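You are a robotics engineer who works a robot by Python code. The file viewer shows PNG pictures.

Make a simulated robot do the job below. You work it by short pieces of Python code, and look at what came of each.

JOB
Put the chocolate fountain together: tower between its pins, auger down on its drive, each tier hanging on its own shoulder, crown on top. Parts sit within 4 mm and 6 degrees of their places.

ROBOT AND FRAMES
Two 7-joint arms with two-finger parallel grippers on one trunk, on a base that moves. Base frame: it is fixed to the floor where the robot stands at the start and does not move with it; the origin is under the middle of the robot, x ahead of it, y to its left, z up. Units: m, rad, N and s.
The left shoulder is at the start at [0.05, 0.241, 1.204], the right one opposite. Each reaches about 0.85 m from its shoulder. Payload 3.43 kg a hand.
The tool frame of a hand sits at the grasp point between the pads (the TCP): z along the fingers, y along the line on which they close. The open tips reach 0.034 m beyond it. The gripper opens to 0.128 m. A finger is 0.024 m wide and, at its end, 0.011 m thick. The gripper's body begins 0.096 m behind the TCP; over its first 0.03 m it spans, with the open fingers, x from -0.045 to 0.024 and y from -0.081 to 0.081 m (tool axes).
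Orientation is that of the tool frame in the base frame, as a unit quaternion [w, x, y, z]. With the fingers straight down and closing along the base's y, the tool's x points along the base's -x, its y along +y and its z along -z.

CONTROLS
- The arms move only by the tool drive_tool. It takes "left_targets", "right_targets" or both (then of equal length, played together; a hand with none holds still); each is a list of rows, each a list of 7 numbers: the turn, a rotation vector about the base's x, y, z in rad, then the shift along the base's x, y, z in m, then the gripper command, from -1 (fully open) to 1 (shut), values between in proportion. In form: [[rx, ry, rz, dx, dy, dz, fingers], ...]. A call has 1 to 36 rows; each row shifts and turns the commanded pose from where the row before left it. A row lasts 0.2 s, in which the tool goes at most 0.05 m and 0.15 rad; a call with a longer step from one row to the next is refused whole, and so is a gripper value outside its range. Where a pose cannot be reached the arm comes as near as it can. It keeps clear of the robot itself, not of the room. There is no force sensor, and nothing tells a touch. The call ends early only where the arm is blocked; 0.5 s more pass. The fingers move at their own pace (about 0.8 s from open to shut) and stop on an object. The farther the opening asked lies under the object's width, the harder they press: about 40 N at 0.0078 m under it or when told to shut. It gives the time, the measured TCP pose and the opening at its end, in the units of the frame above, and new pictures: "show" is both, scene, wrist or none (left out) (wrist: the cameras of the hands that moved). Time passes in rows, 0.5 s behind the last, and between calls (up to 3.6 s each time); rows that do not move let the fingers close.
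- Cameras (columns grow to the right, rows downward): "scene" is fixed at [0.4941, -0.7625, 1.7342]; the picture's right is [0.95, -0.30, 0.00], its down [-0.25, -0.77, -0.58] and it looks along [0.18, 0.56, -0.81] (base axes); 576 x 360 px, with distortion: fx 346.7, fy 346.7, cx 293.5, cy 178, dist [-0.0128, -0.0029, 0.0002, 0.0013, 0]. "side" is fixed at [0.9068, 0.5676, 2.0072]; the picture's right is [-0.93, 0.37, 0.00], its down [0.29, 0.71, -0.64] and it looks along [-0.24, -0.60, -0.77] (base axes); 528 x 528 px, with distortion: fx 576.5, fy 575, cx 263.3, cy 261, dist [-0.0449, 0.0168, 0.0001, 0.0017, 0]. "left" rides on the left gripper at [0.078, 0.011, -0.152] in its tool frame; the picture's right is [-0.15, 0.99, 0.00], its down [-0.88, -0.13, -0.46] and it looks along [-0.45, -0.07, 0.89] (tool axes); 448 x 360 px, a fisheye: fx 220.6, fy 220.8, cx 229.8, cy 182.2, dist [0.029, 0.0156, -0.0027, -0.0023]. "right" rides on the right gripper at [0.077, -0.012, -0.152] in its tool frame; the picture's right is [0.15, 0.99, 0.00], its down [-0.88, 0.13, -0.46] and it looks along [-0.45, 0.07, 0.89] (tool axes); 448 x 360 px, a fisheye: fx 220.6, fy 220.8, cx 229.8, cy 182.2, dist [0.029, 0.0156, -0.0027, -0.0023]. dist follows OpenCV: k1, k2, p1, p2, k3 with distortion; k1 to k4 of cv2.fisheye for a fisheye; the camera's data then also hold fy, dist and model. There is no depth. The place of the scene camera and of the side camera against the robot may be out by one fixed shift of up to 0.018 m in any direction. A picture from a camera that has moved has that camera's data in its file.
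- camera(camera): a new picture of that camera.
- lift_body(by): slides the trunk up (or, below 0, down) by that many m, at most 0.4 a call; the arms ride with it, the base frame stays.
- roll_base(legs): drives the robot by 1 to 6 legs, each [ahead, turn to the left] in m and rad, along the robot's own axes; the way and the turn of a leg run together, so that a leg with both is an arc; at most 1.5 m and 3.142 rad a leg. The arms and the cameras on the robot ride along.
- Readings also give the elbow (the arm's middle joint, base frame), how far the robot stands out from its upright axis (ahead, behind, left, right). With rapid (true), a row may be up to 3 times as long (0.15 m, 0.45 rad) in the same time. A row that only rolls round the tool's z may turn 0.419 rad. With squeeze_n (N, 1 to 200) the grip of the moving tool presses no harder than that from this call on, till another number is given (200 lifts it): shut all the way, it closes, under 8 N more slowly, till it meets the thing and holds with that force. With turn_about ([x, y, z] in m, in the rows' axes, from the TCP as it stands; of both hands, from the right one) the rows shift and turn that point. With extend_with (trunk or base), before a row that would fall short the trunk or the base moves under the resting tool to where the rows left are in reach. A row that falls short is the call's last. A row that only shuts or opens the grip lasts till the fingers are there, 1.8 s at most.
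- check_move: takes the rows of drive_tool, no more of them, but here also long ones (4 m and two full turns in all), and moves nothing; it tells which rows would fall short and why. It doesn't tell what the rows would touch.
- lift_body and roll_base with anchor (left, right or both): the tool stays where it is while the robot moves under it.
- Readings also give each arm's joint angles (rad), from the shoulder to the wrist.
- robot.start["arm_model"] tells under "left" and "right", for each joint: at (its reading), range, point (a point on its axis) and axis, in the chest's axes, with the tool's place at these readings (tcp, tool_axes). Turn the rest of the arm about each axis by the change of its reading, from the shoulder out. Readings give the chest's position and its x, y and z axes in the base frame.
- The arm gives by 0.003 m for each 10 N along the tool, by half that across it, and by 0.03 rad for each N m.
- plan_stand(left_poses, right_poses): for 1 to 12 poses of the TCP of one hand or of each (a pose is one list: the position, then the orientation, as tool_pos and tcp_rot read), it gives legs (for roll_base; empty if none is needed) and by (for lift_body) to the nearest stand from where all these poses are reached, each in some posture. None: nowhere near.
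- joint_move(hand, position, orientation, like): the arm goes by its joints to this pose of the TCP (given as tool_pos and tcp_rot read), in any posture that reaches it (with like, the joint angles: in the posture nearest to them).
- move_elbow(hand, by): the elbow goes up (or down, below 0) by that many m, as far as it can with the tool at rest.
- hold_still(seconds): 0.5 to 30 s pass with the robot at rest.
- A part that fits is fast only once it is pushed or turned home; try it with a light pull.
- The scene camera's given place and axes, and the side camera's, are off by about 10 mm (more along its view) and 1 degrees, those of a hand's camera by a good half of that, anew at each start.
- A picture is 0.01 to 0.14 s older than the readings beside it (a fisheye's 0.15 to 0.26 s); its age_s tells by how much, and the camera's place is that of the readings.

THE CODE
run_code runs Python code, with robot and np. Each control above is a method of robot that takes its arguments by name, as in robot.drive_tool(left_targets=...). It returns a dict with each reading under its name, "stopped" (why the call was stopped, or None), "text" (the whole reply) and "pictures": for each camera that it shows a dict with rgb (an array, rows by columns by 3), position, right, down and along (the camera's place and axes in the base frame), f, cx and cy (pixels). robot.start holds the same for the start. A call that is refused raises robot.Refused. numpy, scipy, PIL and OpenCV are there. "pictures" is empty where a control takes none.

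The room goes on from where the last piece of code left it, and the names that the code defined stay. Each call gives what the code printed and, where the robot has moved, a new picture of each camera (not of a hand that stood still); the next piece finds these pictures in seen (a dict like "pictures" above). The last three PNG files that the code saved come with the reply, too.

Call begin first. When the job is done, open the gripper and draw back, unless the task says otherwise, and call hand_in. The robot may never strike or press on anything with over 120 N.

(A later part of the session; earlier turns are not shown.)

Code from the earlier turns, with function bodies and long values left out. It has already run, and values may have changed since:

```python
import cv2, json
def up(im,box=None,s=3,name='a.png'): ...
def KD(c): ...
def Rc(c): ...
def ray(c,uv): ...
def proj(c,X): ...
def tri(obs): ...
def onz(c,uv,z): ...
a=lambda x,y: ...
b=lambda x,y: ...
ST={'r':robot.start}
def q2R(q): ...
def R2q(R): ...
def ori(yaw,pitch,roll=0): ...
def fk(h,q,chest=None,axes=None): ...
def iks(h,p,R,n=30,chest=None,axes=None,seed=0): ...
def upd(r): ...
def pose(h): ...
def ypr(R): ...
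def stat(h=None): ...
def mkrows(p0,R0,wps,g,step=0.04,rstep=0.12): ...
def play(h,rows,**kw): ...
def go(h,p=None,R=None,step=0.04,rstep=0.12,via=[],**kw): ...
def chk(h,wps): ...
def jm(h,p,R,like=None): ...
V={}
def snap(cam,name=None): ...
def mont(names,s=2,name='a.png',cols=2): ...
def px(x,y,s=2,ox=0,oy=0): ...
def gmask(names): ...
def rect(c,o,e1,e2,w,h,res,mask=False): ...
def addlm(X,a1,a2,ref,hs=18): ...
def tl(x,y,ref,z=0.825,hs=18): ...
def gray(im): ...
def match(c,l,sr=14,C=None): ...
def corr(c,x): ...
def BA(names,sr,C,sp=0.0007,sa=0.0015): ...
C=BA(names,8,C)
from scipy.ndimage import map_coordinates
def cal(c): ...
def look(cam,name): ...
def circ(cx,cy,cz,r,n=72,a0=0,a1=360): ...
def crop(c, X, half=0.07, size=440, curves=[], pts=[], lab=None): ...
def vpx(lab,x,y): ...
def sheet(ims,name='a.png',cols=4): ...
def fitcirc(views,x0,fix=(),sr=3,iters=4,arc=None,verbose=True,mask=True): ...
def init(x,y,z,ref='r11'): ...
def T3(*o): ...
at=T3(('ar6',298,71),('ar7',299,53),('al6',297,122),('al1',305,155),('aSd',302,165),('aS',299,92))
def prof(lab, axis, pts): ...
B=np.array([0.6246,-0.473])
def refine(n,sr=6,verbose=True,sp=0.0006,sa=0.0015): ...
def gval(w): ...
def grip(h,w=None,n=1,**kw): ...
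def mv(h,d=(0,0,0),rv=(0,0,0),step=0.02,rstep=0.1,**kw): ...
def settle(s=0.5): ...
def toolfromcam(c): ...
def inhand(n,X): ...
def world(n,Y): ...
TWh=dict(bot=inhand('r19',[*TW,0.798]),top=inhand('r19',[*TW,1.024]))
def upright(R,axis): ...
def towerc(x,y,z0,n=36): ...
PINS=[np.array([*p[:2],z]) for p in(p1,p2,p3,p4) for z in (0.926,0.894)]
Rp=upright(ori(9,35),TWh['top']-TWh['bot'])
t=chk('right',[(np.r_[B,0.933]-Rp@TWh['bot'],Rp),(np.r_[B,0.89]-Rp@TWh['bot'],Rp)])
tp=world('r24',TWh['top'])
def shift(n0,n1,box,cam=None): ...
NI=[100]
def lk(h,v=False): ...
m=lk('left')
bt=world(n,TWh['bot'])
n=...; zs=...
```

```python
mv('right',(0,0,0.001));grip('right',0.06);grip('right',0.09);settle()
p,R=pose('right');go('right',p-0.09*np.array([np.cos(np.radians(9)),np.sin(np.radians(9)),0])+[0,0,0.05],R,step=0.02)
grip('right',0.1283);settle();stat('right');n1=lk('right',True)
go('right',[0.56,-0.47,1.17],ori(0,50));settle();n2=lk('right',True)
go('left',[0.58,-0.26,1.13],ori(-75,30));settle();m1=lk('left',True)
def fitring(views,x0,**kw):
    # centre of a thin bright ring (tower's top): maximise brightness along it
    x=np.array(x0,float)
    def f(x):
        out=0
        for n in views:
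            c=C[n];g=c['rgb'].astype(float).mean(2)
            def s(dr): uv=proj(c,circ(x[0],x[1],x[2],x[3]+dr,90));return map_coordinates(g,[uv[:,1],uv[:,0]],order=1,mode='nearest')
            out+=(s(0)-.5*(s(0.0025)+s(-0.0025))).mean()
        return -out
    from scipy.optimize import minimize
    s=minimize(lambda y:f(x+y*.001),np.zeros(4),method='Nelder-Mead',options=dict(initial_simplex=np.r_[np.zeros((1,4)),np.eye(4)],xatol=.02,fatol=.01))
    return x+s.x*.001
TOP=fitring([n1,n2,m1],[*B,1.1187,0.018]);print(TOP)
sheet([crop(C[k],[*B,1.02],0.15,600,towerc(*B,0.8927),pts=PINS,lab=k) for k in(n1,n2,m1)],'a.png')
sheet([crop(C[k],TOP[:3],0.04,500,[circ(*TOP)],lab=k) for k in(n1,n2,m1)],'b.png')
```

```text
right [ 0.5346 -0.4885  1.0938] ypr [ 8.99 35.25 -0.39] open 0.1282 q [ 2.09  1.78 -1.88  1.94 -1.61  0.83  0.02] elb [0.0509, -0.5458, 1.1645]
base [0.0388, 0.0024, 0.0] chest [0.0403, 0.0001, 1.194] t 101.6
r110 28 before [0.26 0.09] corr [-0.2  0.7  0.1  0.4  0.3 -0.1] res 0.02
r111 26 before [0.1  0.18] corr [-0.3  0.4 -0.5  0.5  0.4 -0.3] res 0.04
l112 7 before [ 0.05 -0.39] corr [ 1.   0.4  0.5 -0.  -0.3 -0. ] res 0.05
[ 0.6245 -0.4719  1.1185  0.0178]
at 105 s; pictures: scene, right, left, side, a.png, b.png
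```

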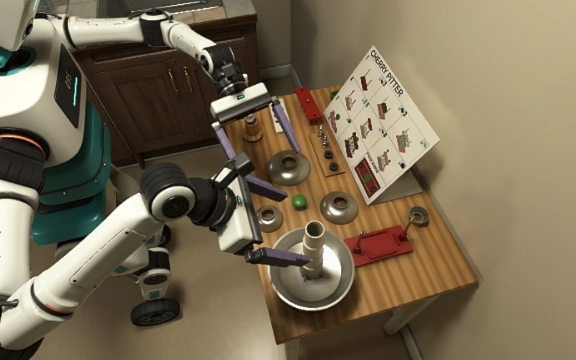

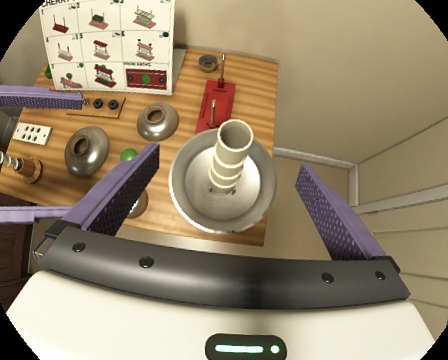

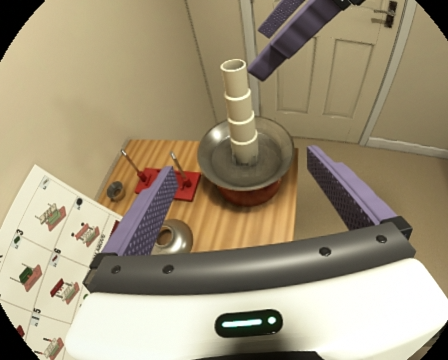

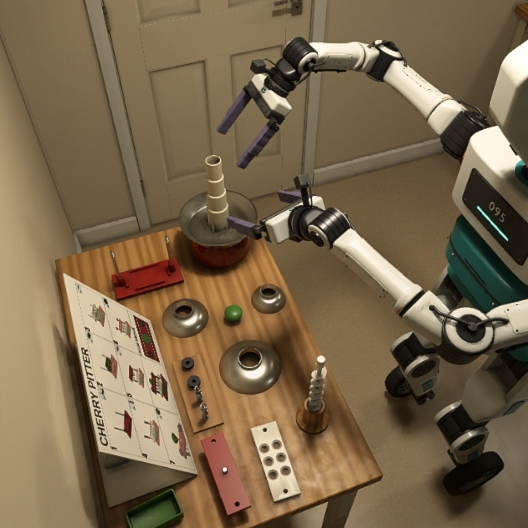

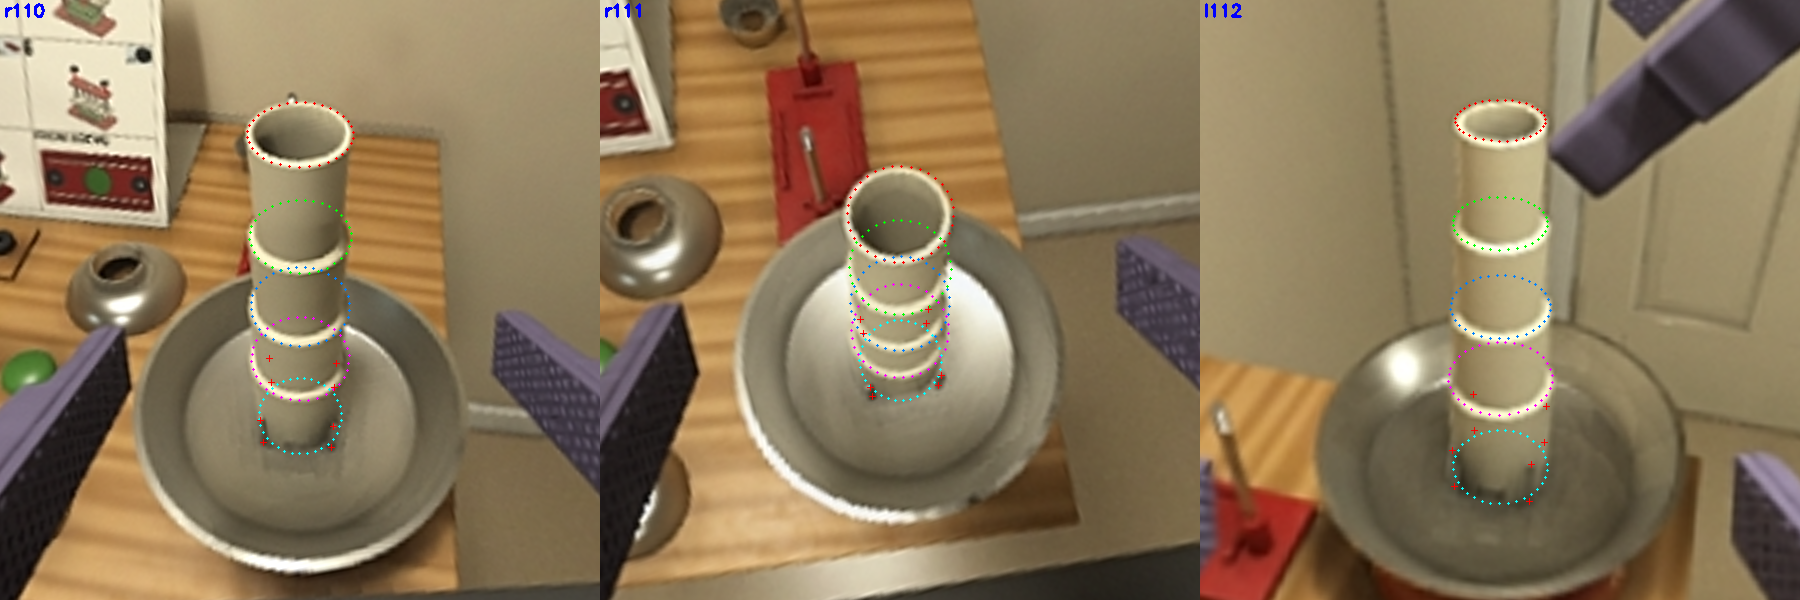

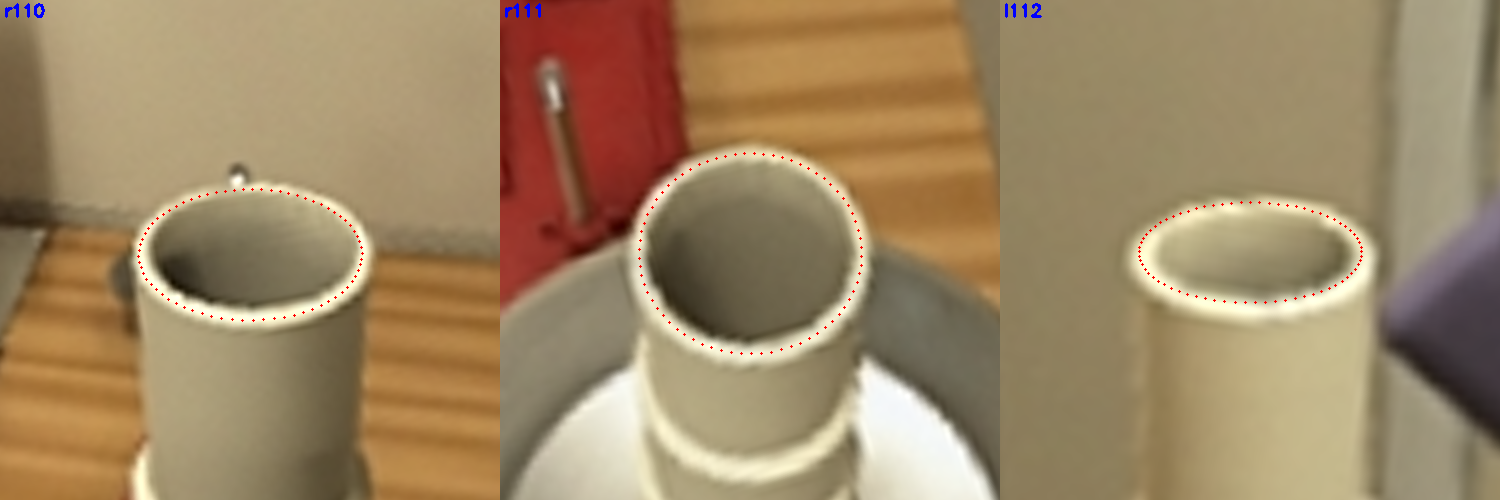

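```python
print('cabinet',onz(C['S'],(130,168),0.0),onz(C['S'],(215,147),0.0))
W=[([0.52,-0.10,1.22],ori(-50,35)),([0.48,0.15,1.24],ori(-30,40)),([0.50,0.33,1.20],ori(-35,40))]
t=chk('left',W);print(t)
if t.startswith('every'): go('left',*W[-1],via=W[:-1]);settle();stat('left');m1=lk('left',True)
for yaw,pit in [(0,30),(10,35),(20,35),(20,45),(10,45)]:
    R=ori(yaw,pit);R2=ori(0,pit)
    W=[([0.50,-0.40,1.22],ori(0,45)),([0.52,-0.1,1.16],R),([0.602,0.0925,1.046],R),([0.602,0.0925,1.2],R),([0.6,-0.2,1.39],R2),([*B,1.39],R2),([*B,1.13],R2)]
    print(yaw,pit,chk('right',W))
```

```text
cabinet [-0.1007  0.7687 -0.    ] [0.4363 0.7812 0.    ]
every row is in reach
left [0.501  0.3328 1.1992] ypr [-35.04  40.14   0.01] open 0.1283 q [ 1.64  1.55 -1.12  2.02 -1.25  1.17 -0.09] elb [0.1147, 0.549, 1.2148]
base [0.0388, 0.0024, 0.0] chest [0.0403, 0.0001, 1.2038] t 109.5
l113 31 before [-0.29  0.26] corr [-0.4  0.8  0.2 -1.7  0.9 -0.3] res 0.05
0 30 every row is in reach
10 35 every row is in reach
20 35 every row is in reach
20 45 every row is in reach
10 45 every row is in reach
at 110 s; pictures: scene, left, side
```

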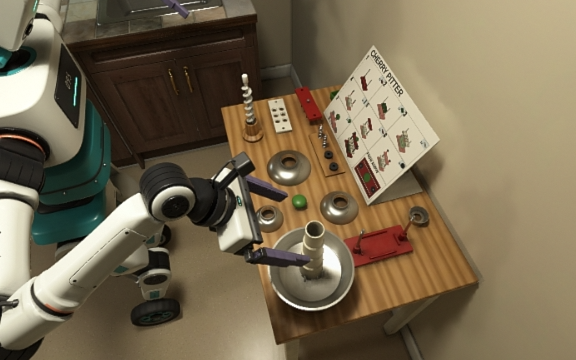

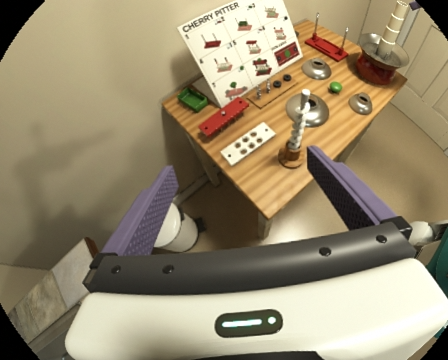

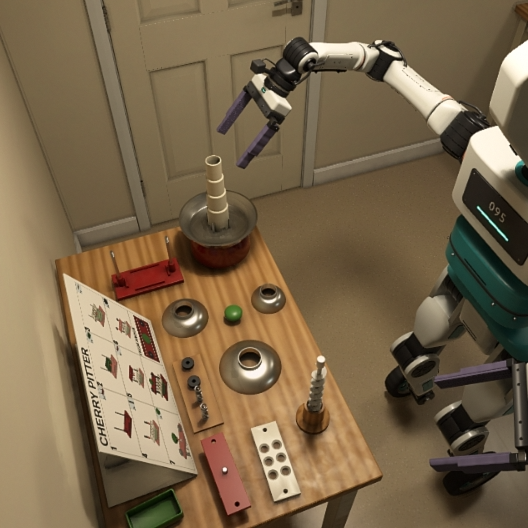

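```python
Ra=ori(15,35);hd=np.array([np.cos(np.radians(15)),np.sin(np.radians(15)),0])
go('right',[0.52,-0.03,1.14],Ra,via=[([0.50,-0.44,1.23],ori(0,45)),([0.52,-0.2,1.2],ori(5,40))]);settle();n1=lk('right',True)
grip('right',0.07)
go('right',at-0.075*hd+[0,0,0.03],Ra);settle();stat('right');n2=lk('right',True)
go('left',[0.58,0.30,1.10],ori(-60,35));settle();stat('left');m1=lk('left',True)
sheet([crop(C[k],[0.602,0.0925,0.95],0.16,600,lab='a'+k) for k in(n1,n2,m1)],'a.png')
sheet([crop(C[k],[0.602,0.0925,1.045],0.04,600,pts=[at],lab='k'+k) for k in(n1,n2,m1)],'b.png');print(n1,n2,m1)
```

```text
r114 31 before [-0.34 -0.18] corr [ 0.6 -0.1 -1.7 -0.1 -0.4  1.5] res 0.05
right [0.5298 0.0734 1.092 ] ypr [14.85 35.12  0.07] open 0.0701 q [ 1.92  0.14 -1.78  1.99 -2.29  1.37  1.76] elb [0.3818, -0.2639, 1.3056]
base [0.0388, 0.0024, 0.0] chest [0.0403, 0.0005, 1.2015] t 117.8
r115 31 before [0.07 0.6 ] corr [-1.3 -0.2  0.4  0.6  0.6  0.6] res 0.05
left [0.5772 0.3026 1.1012] ypr [-59.85  35.2   -0.08] open 0.1283 q [ 1.38  1.3  -1.24  1.6  -0.92  1.04 -0.9 ] elb [0.19, 0.5338, 1.1899]
base [0.0388, 0.0024, 0.0] chest [0.0401, 0.0006, 1.2061] t 119.6
l116 30 before [-0.26  0.13] corr [ 0.1  1.7  0.1 -1.8  0.4  0. ] res 0.05
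r114 r115 l116
at 120 s; pictures: scene, right, left, side, a.png, b.png
```

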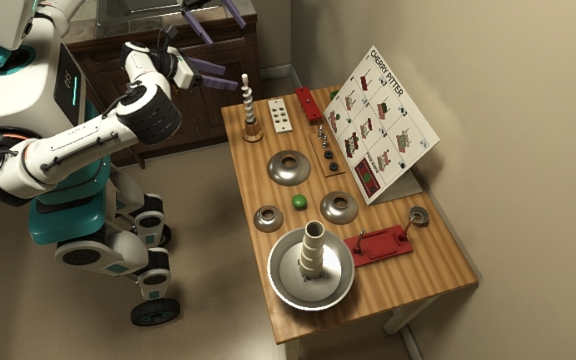

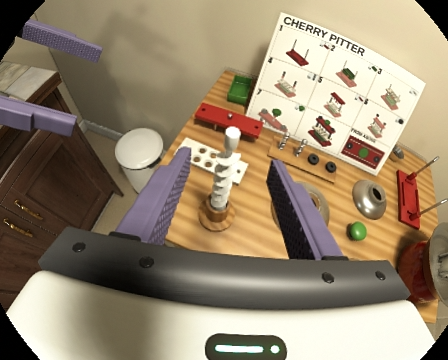

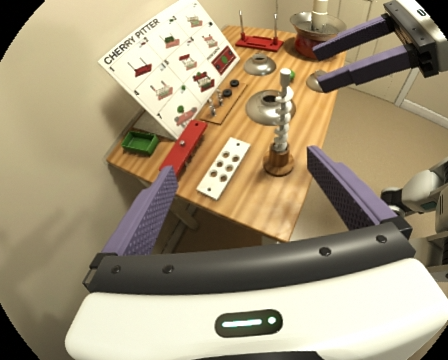

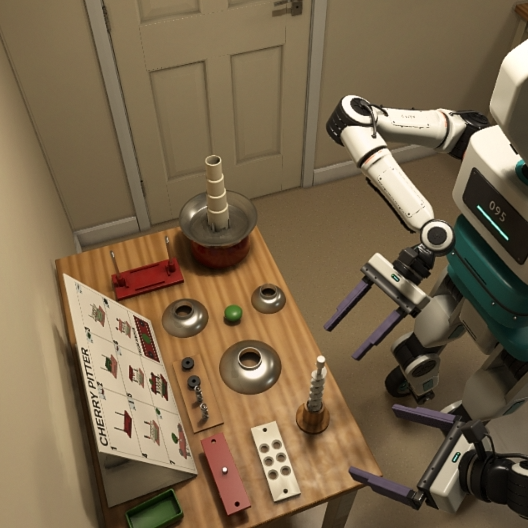

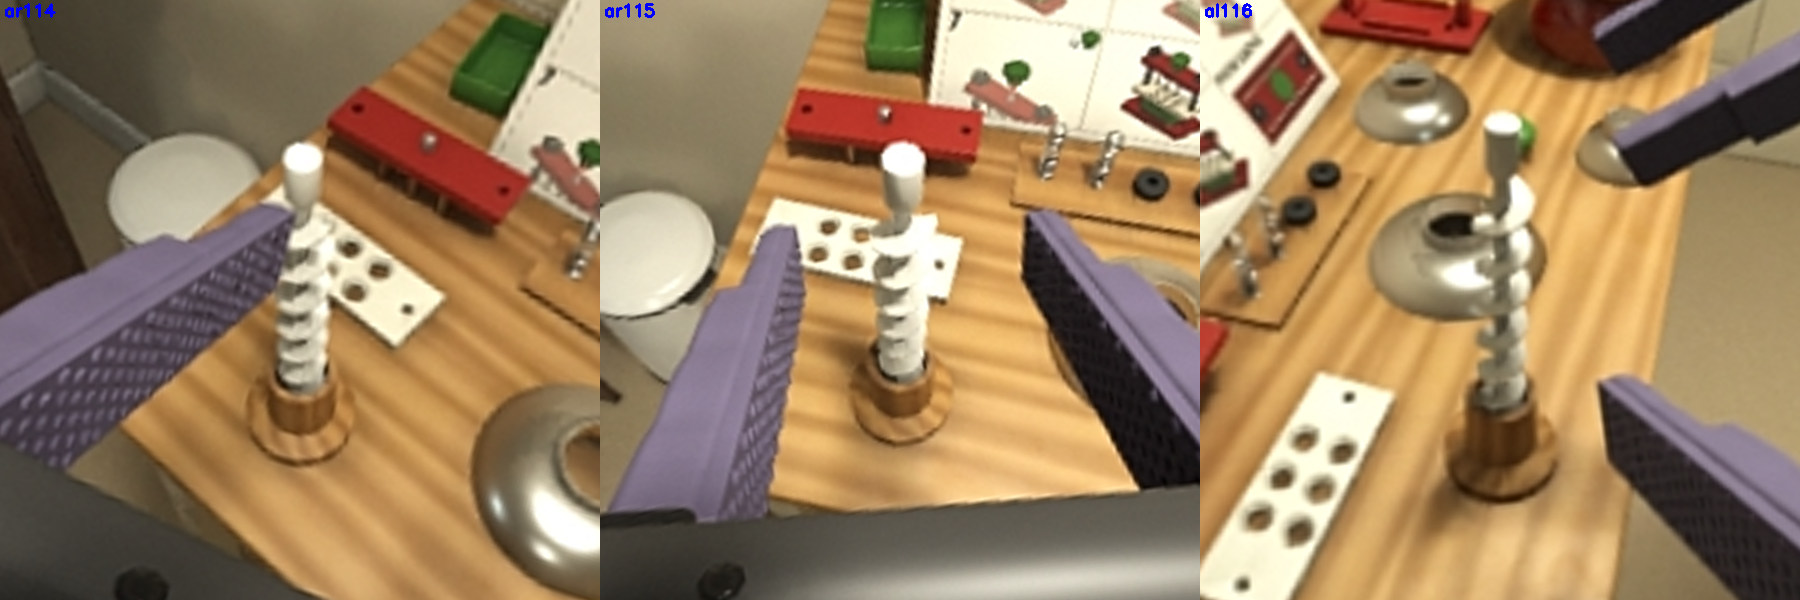

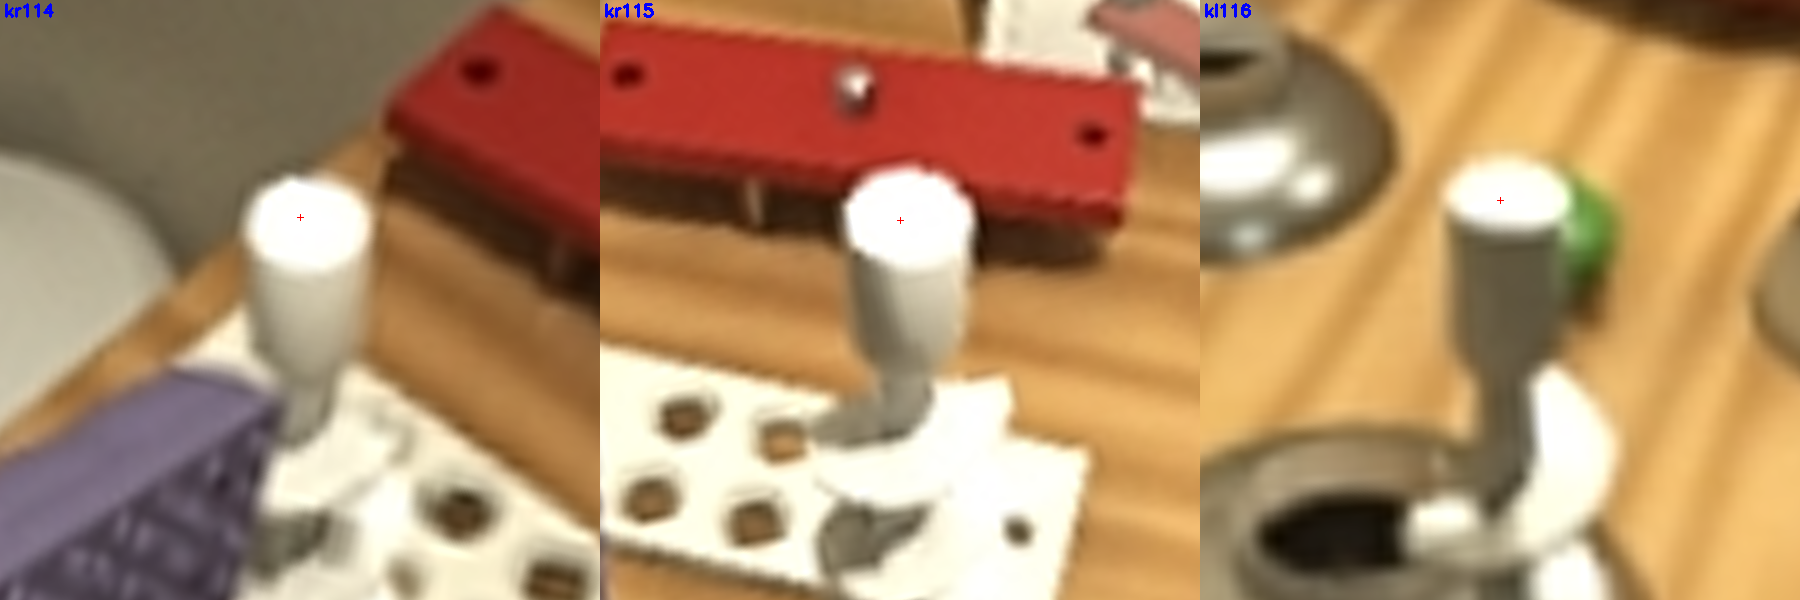

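```python
at=T3(('kr114',307,224),('kr115',309,217),('kl116',307,196))
pg=at+[0,0,-0.008]-0.022*Ra[:,2]
grip('right',0.045)
go('right',pg,Ra,step=0.015);settle();n=lk('right',True);p,R=toolfromcam(C[n]);print(p-pg,ypr(R),'knob top in hand',inhand(n,at),'want',(at-pg)@Ra)
m1=lk('left')
sheet([crop(C[k],[0.602,0.0925,1.05],0.05,700,pts=[at,p+0.022*R[:,2]],lab='k'+k) for k in(n,m1)],'b.png')
```

```text
[0.6017 0.0913 1.0614] 0.6
r117 29 before [0.12 0.71] corr [-1.6  0.1 -0.9  0.8  1.   0.6] res 0.04
[-0.0006 -0.0001 -0.0004] [15.38 34.92 -0.24] knob top in hand [0.0072 0.0002 0.0177] want [0.0066 0.     0.0174]
at 124 s; pictures: scene, right, side, b.png
```

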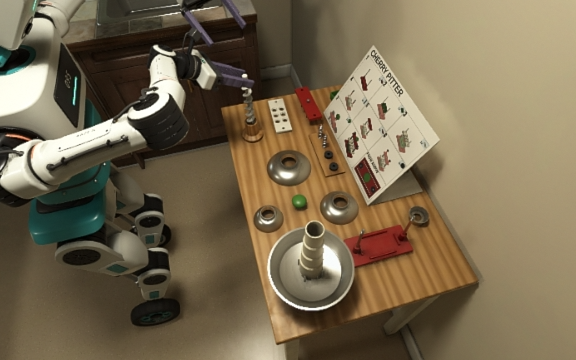

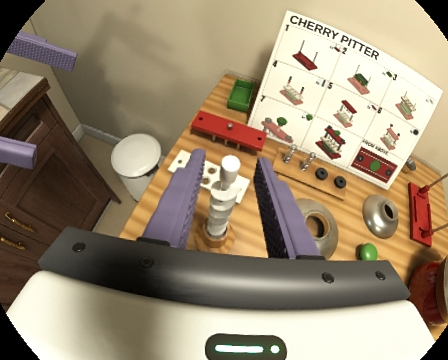

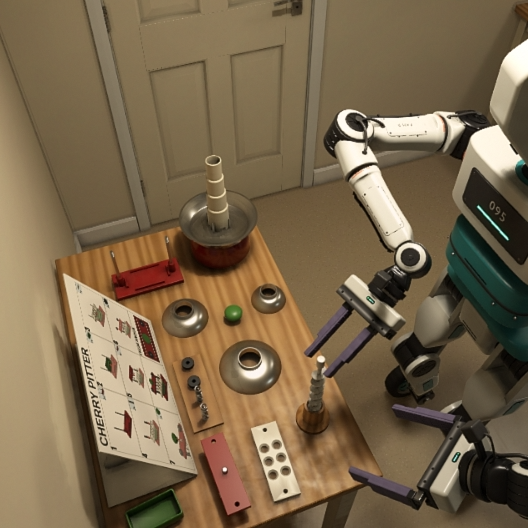

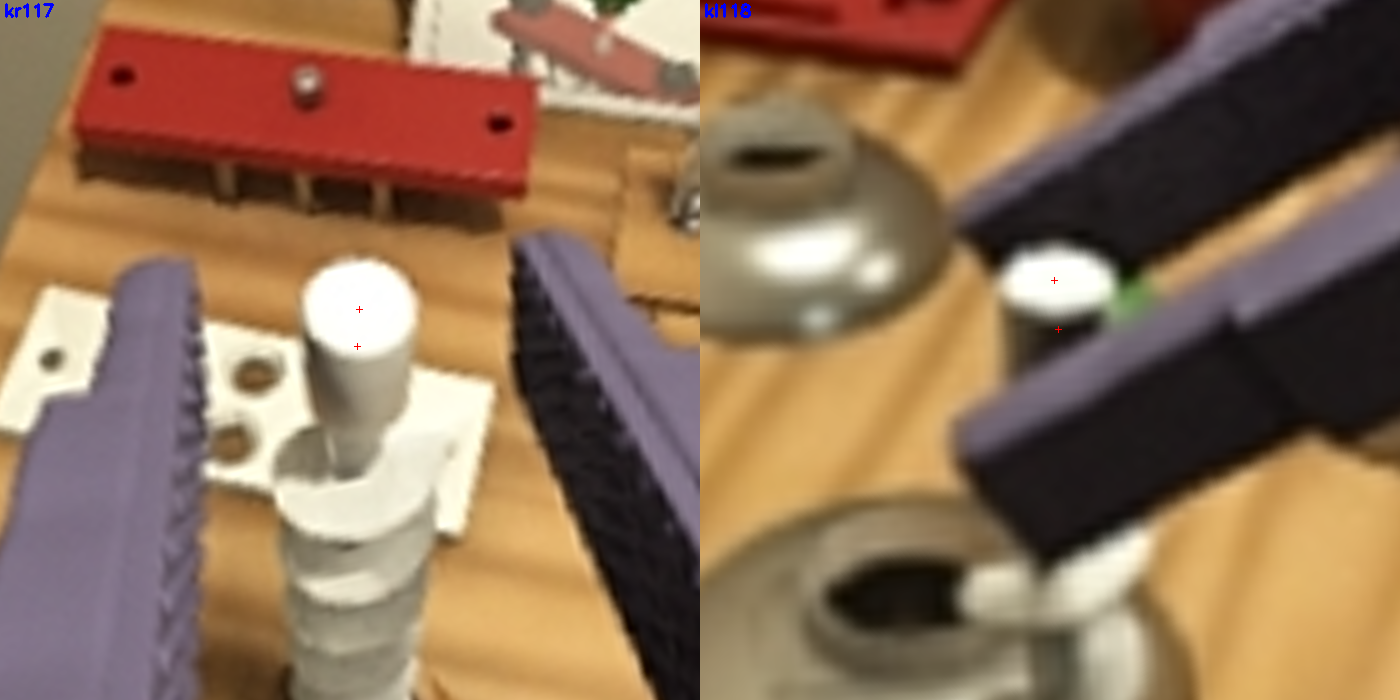

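```python
nA0=n
grip('right',None,squeeze_n=35);settle();stat('right');n=lk('right');print(shift(nA0,n,(222,156,238,174)))
mv('right',(0,0,0.02),step=0.005);settle();n=lk('right');print(shift(nA0,n,(222,156,238,174)));m1=lk('left')
mv('right',(0,0,0.09),step=0.012);settle();stat('right');n=lk('right');print(shift(nA0,n,(222,156,238,174)));m2=lk('left')
look('scene','S2');look('side','Sd2')
sheet([crop(C[k],[0.602,0.0925,1.0],0.2,800,lab='a'+k) for k in(m1,m2)],'a.png')
sheet([crop(C[k],[0.602,0.0925,0.93],0.06,600,lab='b'+k) for k in(n,m2,'S2')],'b.png');print(n,m2)
```

```text
right [0.5825 0.0864 1.0658] ypr [15.27 34.93 -0.21] open 0.0144 q [ 1.82  0.11 -1.83  1.79 -2.38  1.24  1.69] elb [0.393, -0.2526, 1.2787]
base [0.0388, 0.0024, 0.0] chest [0.0402, 0.0007, 1.2061] t 125.5
[ 0.78 -0.19  0.94]
[ 0.79 -0.09  0.96]
right [0.5834 0.0855 1.1754] ypr [15.27 34.93 -0.21] open 0.0144 q [ 2.01  0.14 -1.69  1.74 -2.12  1.26  1.51] elb [0.3715, -0.2619, 1.3383]
base [0.0388, 0.0024, 0.0] chest [0.0405, -0.0004, 1.2087] t 129.7
[ 0.67 -0.02  0.94]
r122 l123
at 130 s; pictures: scene, right, side, a.png, b.png
```

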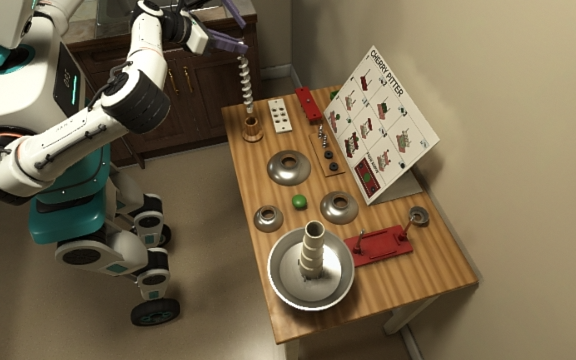

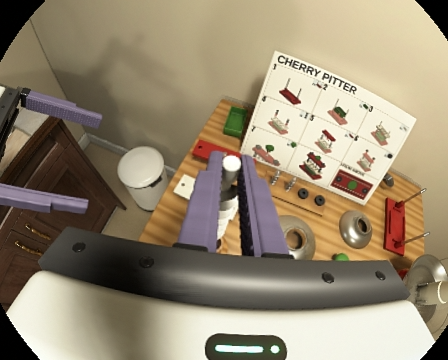

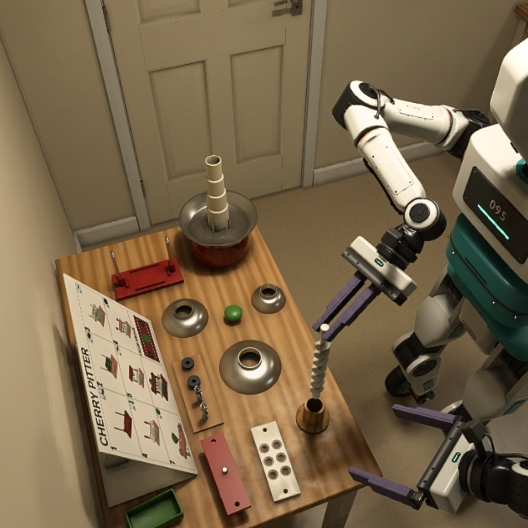

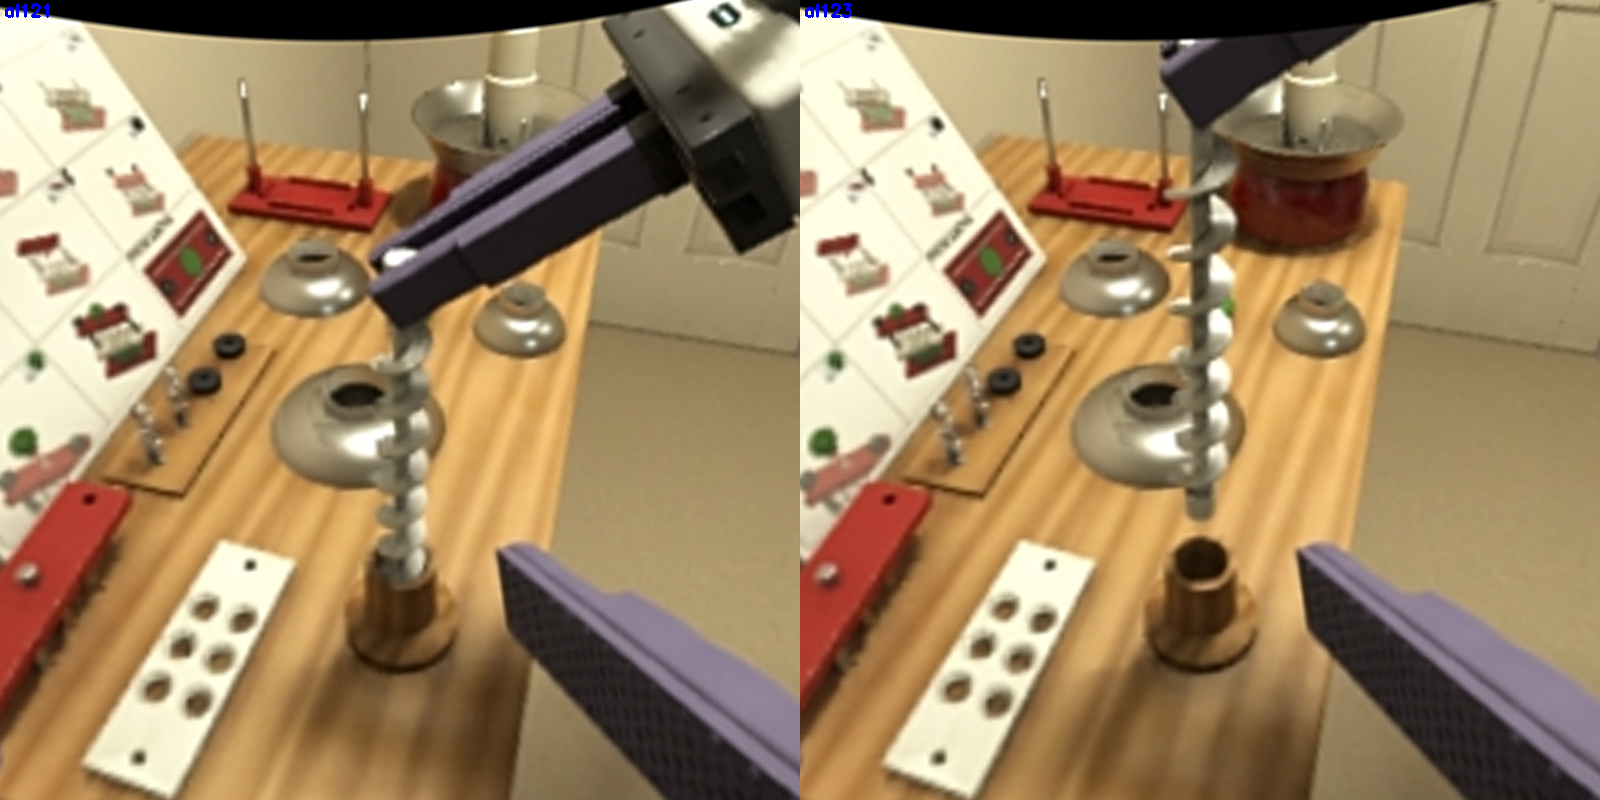

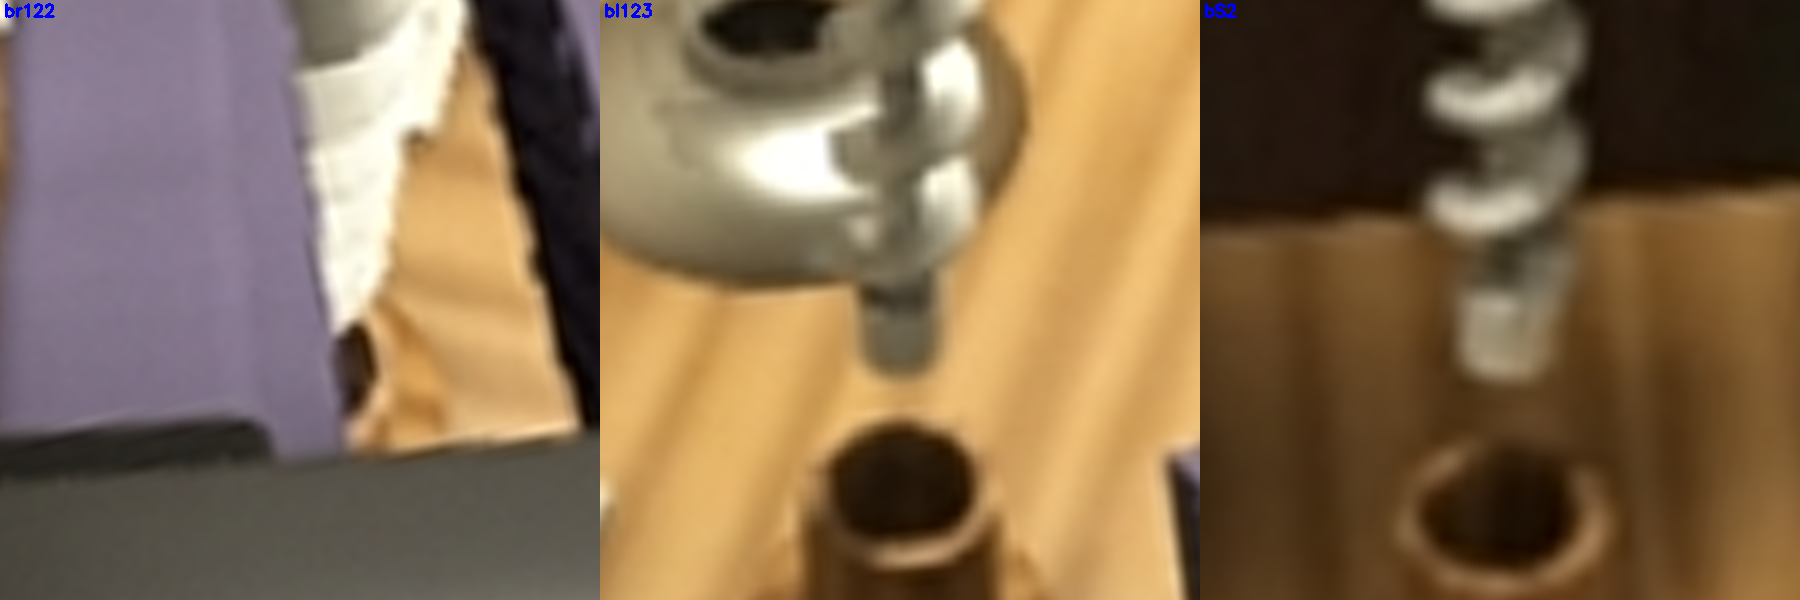

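```python
AUt=inhand(nA0,at);AUb=inhand(nA0,at-[0,0,0.256]);print(AUt,AUb)
def place(R,Yh,X): return np.array(X,float)-R@Yh
Rb=ori(-40,35)
W=[(place(Ra,AUb,[0.60,0.09,1.02]),Ra),(place(Ra,AUb,[0.60,0.0,1.04]),Ra),(place(Rb,AUb,[0.60,-0.03,1.04]),Rb)]
print(chk('right',W))
go('right',*W[1],via=W[:1],step=0.03);settle();stat('right')
go('left',[0.62,0.19,1.06],ori(-85,25),via=[([0.60,0.28,1.10],ori(-75,30))]);settle();stat('left')
n1=lk('right',True);m1=lk('left',True)
sheet([crop(C[m1],world(n1,AUb),0.04,600,pts=[world(n1,AUb)],lab='h1'),crop(C[m1],world(n1,(AUb+AUt)/2),0.15,600,pts=[world(n1,AUb+(AUt-AUb)*t) for t in np.linspace(0,1,9)],lab='g1')],'a.png')
```

```text
[0.0072 0.0002 0.0177] [-0.2027  0.0013  0.1642]
every row is in reach
right [ 0.5819 -0.0033  1.2983] ypr [14.74 34.76  0.07] open 0.0144 q [ 2.16  0.39 -1.52  1.75 -1.87  1.34  1.19] elb [0.3306, -0.3419, 1.3724]
base [0.0388, 0.0024, 0.0] chest [0.0405, -0.0004, 1.2089] t 132.2
left [0.62   0.187  1.0607] ypr [-85.16  24.99   0.1 ] open 0.1283 q [ 1.27  0.82 -1.19  1.11 -0.72  1.29 -1.38] elb [0.307, 0.4549, 1.1494]
base [0.0388, 0.0024, 0.0] chest [0.0405, -0.0005, 1.2089] t 134.4
r124 19 before [0.33 0.08] corr [-0.2  1.1  0.5  0.3 -0.   0.4] res 0.02
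l125 24 before [-0.54 -0.08] corr [-0.2  0.1  2.  -1.7  0.3 -0.6] res 0.05
at 134 s; pictures: scene, right, left, side, a.png
```

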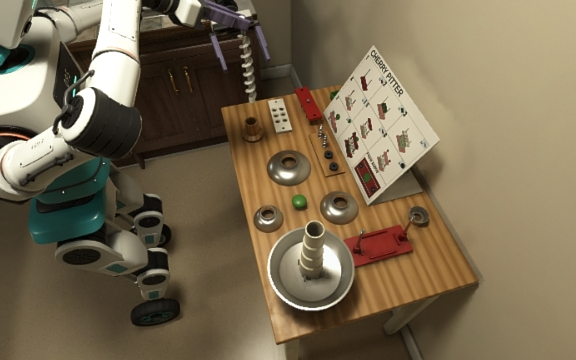

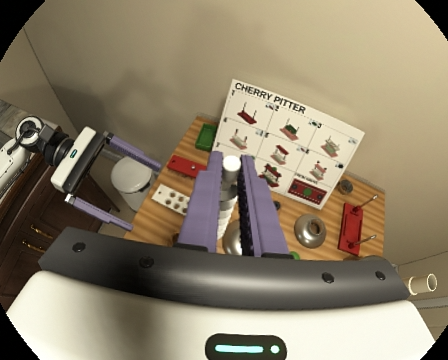

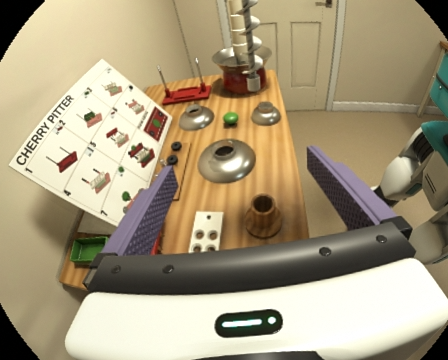

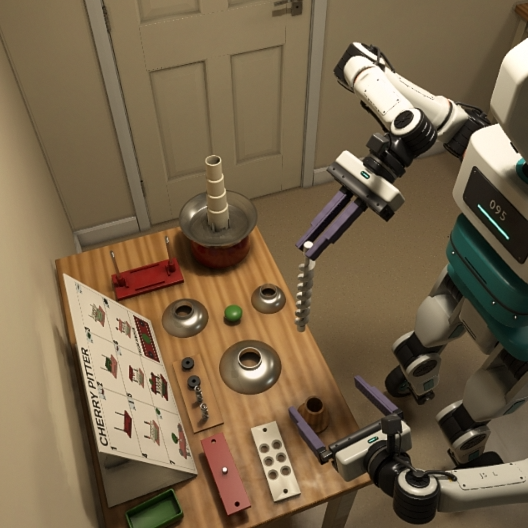

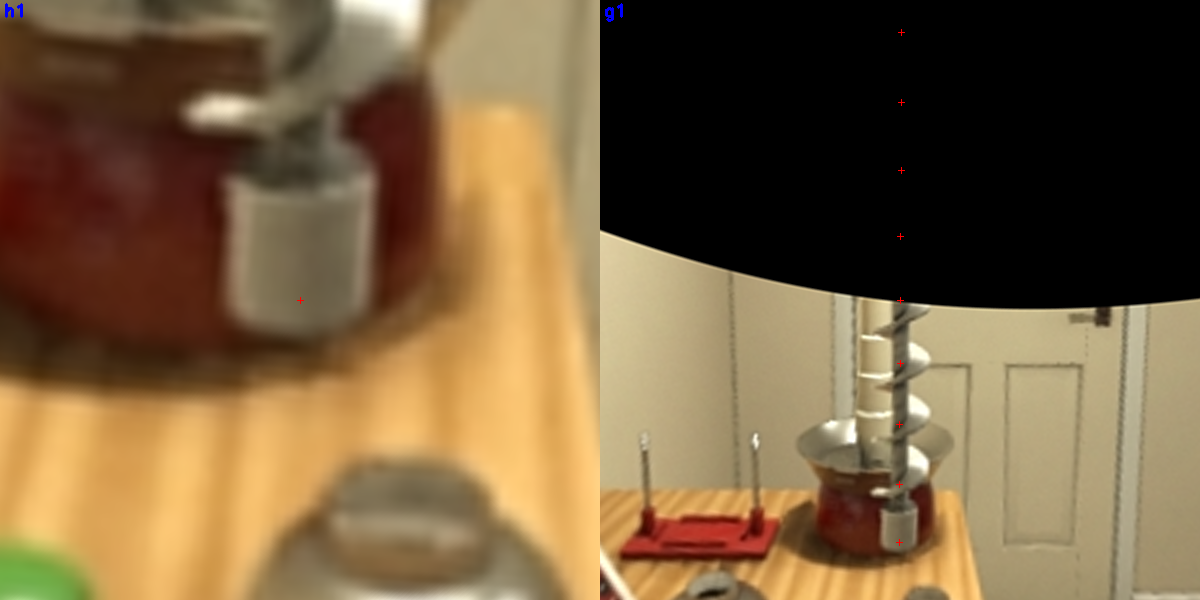

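```python
go('right',*W[2],step=0.03,rstep=0.08);settle();stat('right')
n2=lk('right',True);m2=lk('left',True)
sheet([crop(C[m2],world(n2,AUb),0.04,600,pts=[world(n2,AUb)],lab='h2'),crop(C[m2],world(n2,(AUb+AUt)/2),0.15,600,pts=[world(n2,AUb+(AUt-AUb)*t) for t in np.linspace(0,1,9)],lab='g2')],'a.png')
```

```text
right [ 0.5888 -0.018   1.3016] ypr [-39.96  35.19  -0.18] open 0.0144 q [ 2.32 -0.18 -1.83  1.08 -1.69  1.85  1.72] elb [0.3151, -0.168, 1.4062]
base [0.0388, 0.0024, 0.0] chest [0.0406, 0.0, 1.2076] t 137.8
r126 22 before [-0.64  0.27] corr [-0.4 -1.1 -1.9 -0.6  0.7 -1.9] res 0.05
l127 24 before [-0.57 -0.06] corr [-0.2  0.3  1.7 -1.8  0.3 -0.8] res 0.04
at 138 s; pictures: scene, right, side, a.png
```

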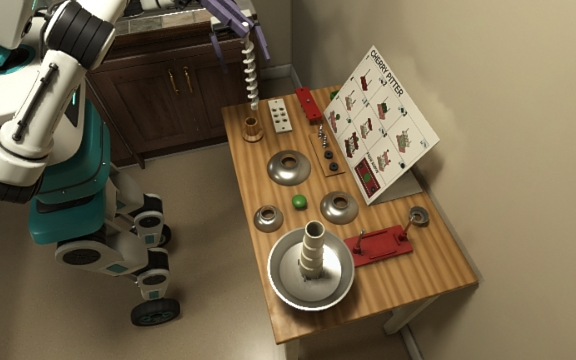

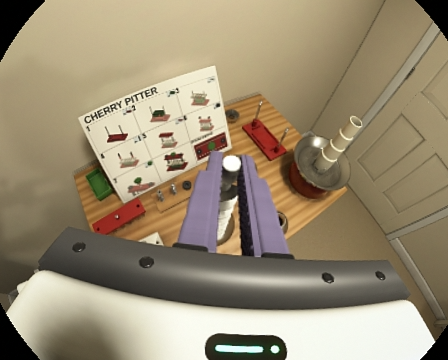

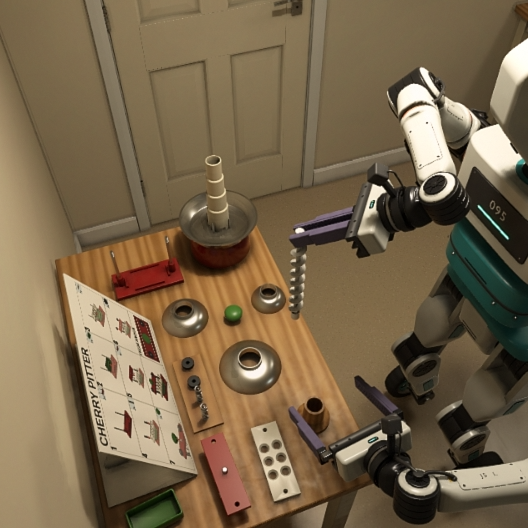

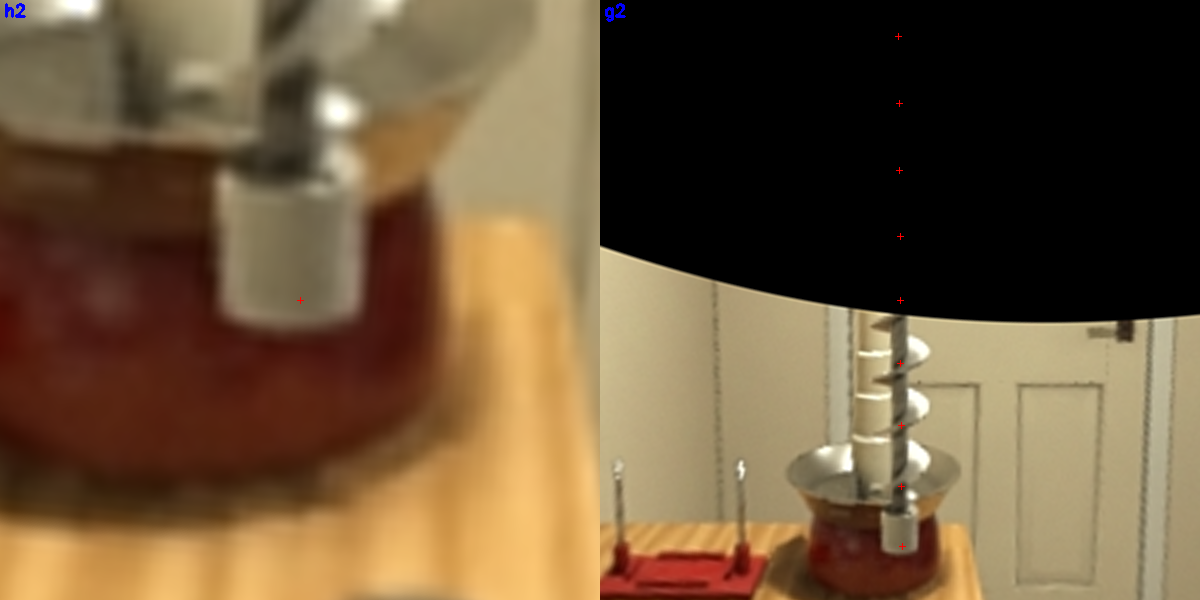

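```python
AUb[1]=-0.0001;AUt[1]=0.0006
Rp=upright(ori(0,35),AUt-AUb);print(ypr(Rp))
TX=np.array([0.6244,-0.4723])
W=[(place(Rp,AUb,[0.60,-0.2,1.14]),Rp),(place(Rp,AUb,[*TX,1.15]),Rp),(place(Rp,AUb,[*TX,1.128]),Rp)]
t=chk('right',W+[(place(Rp,AUb,[*TX,0.89]),Rp)]);print(t)
WL=[([0.60,0.19,1.20],ori(-70,30)),([0.58,-0.05,1.18],ori(-70,30)),([0.59,-0.26,1.11],ori(-78,25))]
t2=chk('left',WL);print(t2)
if t.startswith('every'):
    go('right',*W[1],via=W[:1],step=0.03,rstep=0.08);go('right',*W[2],step=0.01);settle();stat('right')
    if t2.startswith('every'): go('left',*WL[-1],via=WL[:-1]);settle();stat('left')
    n=lk('right',True);m=lk('left',True);print(world(n,AUb),world(n,AUt))
    sheet([crop(C[k],[*TX,1.13],0.05,700,[circ(*TOP)],pts=[world(n,AUb)],lab=k) for k in(m,n)],'a.png')
```

```text
[-0.   34.92  0.16]
every row is in reach
every row is in reach
right [ 0.6047 -0.4716  1.3895] ypr [-0.11 34.82  0.2 ] open 0.0144 q [ 2.42  1.12 -1.68  1.32 -1.57  1.36  0.2 ] elb [0.195, -0.5153, 1.3203]
base [0.0388, 0.0024, 0.0] chest [0.0406, -0.0001, 1.2081] t 143.5
left [ 0.5899 -0.2615  1.1085] ypr [-77.89  24.97   0.02] open 0.1283 q [ 1.52 -0.04 -1.46  1.1  -1.26  0.56 -0.45] elb [0.3966, 0.2109, 1.1892]
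base [0.0388, 0.0024, 0.0] chest [0.0412, 0.0001, 1.2029] t 148.0
r128 18 before [ 0.64 -0.08] corr [ 0.2  2.2  0.5  0.5  0.  -0. ] res 0.03
l129 5 before [0.2  0.04] corr [-0.2  0.7 -0.1  0.4 -0.  -0.2] res 0.03
[ 0.6238 -0.4733  1.1289] [ 0.6237 -0.4728  1.3849]
at 148 s; pictures: scene, right, left, side, a.png
```

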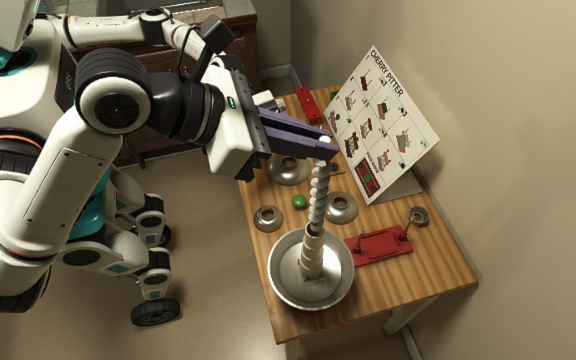

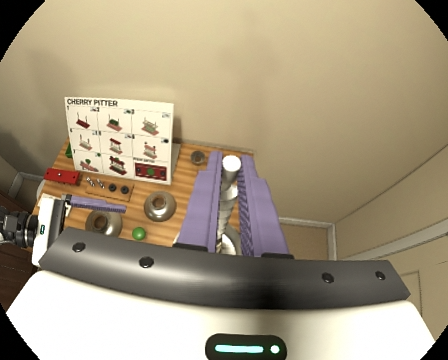

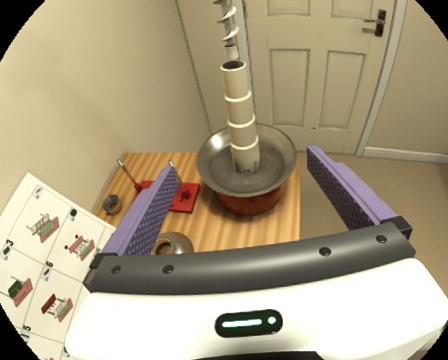

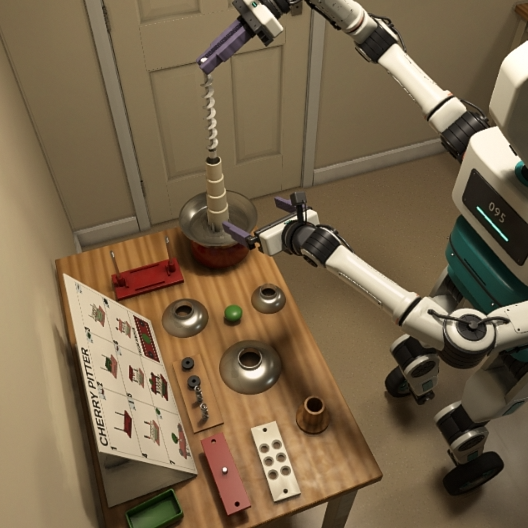

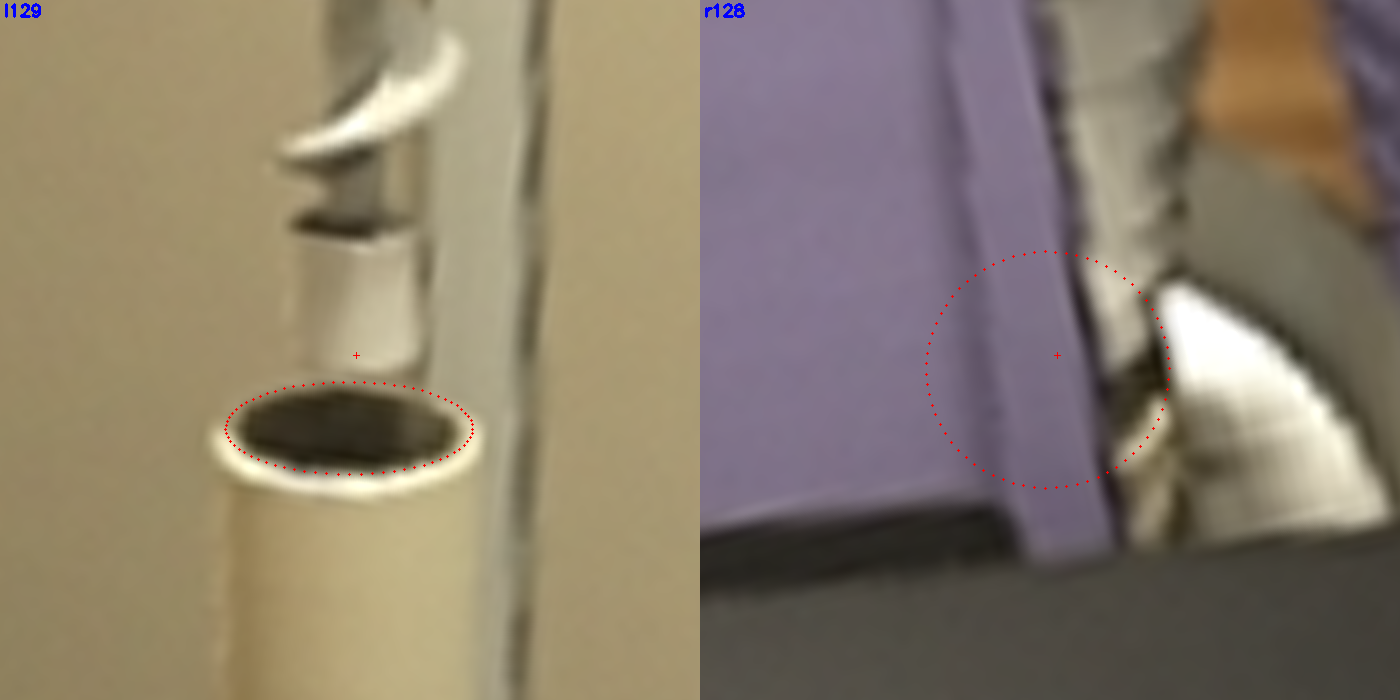

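```python
nref,mref=n,m
mv('right',(0.0013,0.0009,0));zs=world(n,AUb)[2]
for dz in [0.025,0.02,0.035,0.05]:
    mv('right',(0,0,-dz),step=0.006);settle();zs-=dz;n=lk('right');m=lk('left')
    s=shift(nref,n,(223,156,239,176));s2=shift(mref,m,(222,72,252,125));b_=world(n,AUb)
    print(n,round(zs,4),b_,world(n,AUt),s,s2,ST['r']['right_opening'])
    if np.abs(s[:2]).max()>0.8 or b_[2]-zs>0.003: break
sheet([crop(C[k],[*TX,1.13],0.05,700,[circ(*TOP)],pts=[world(n,AUb)],lab=k) for k in(m,n)],'a.png')
```

```text
r130 1.1039 [ 0.6258 -0.4725  1.1044] [ 0.6258 -0.4722  1.3604] [0.05 0.08 1.  ] [ 0.08 -0.05  0.99] 0.0144
r132 1.0839 [ 0.6259 -0.4726  1.0849] [ 0.6259 -0.4723  1.3409] [0.01 0.07 1.  ] [ 0.09 -0.06  0.99] 0.0144
r134 1.0489 [ 0.6252 -0.4728  1.0487] [ 0.6252 -0.4724  1.3047] [0.05 0.02 1.  ] [ 0.08 -0.07  0.99] 0.0144
r136 0.9989 [ 0.6259 -0.4725  0.9986] [ 0.6258 -0.4723  1.2546] [ 0.04 -0.03  1.  ] [ 0.06 -0.06  0.98] 0.0144
at 157 s; pictures: scene, right, side, a.png
```

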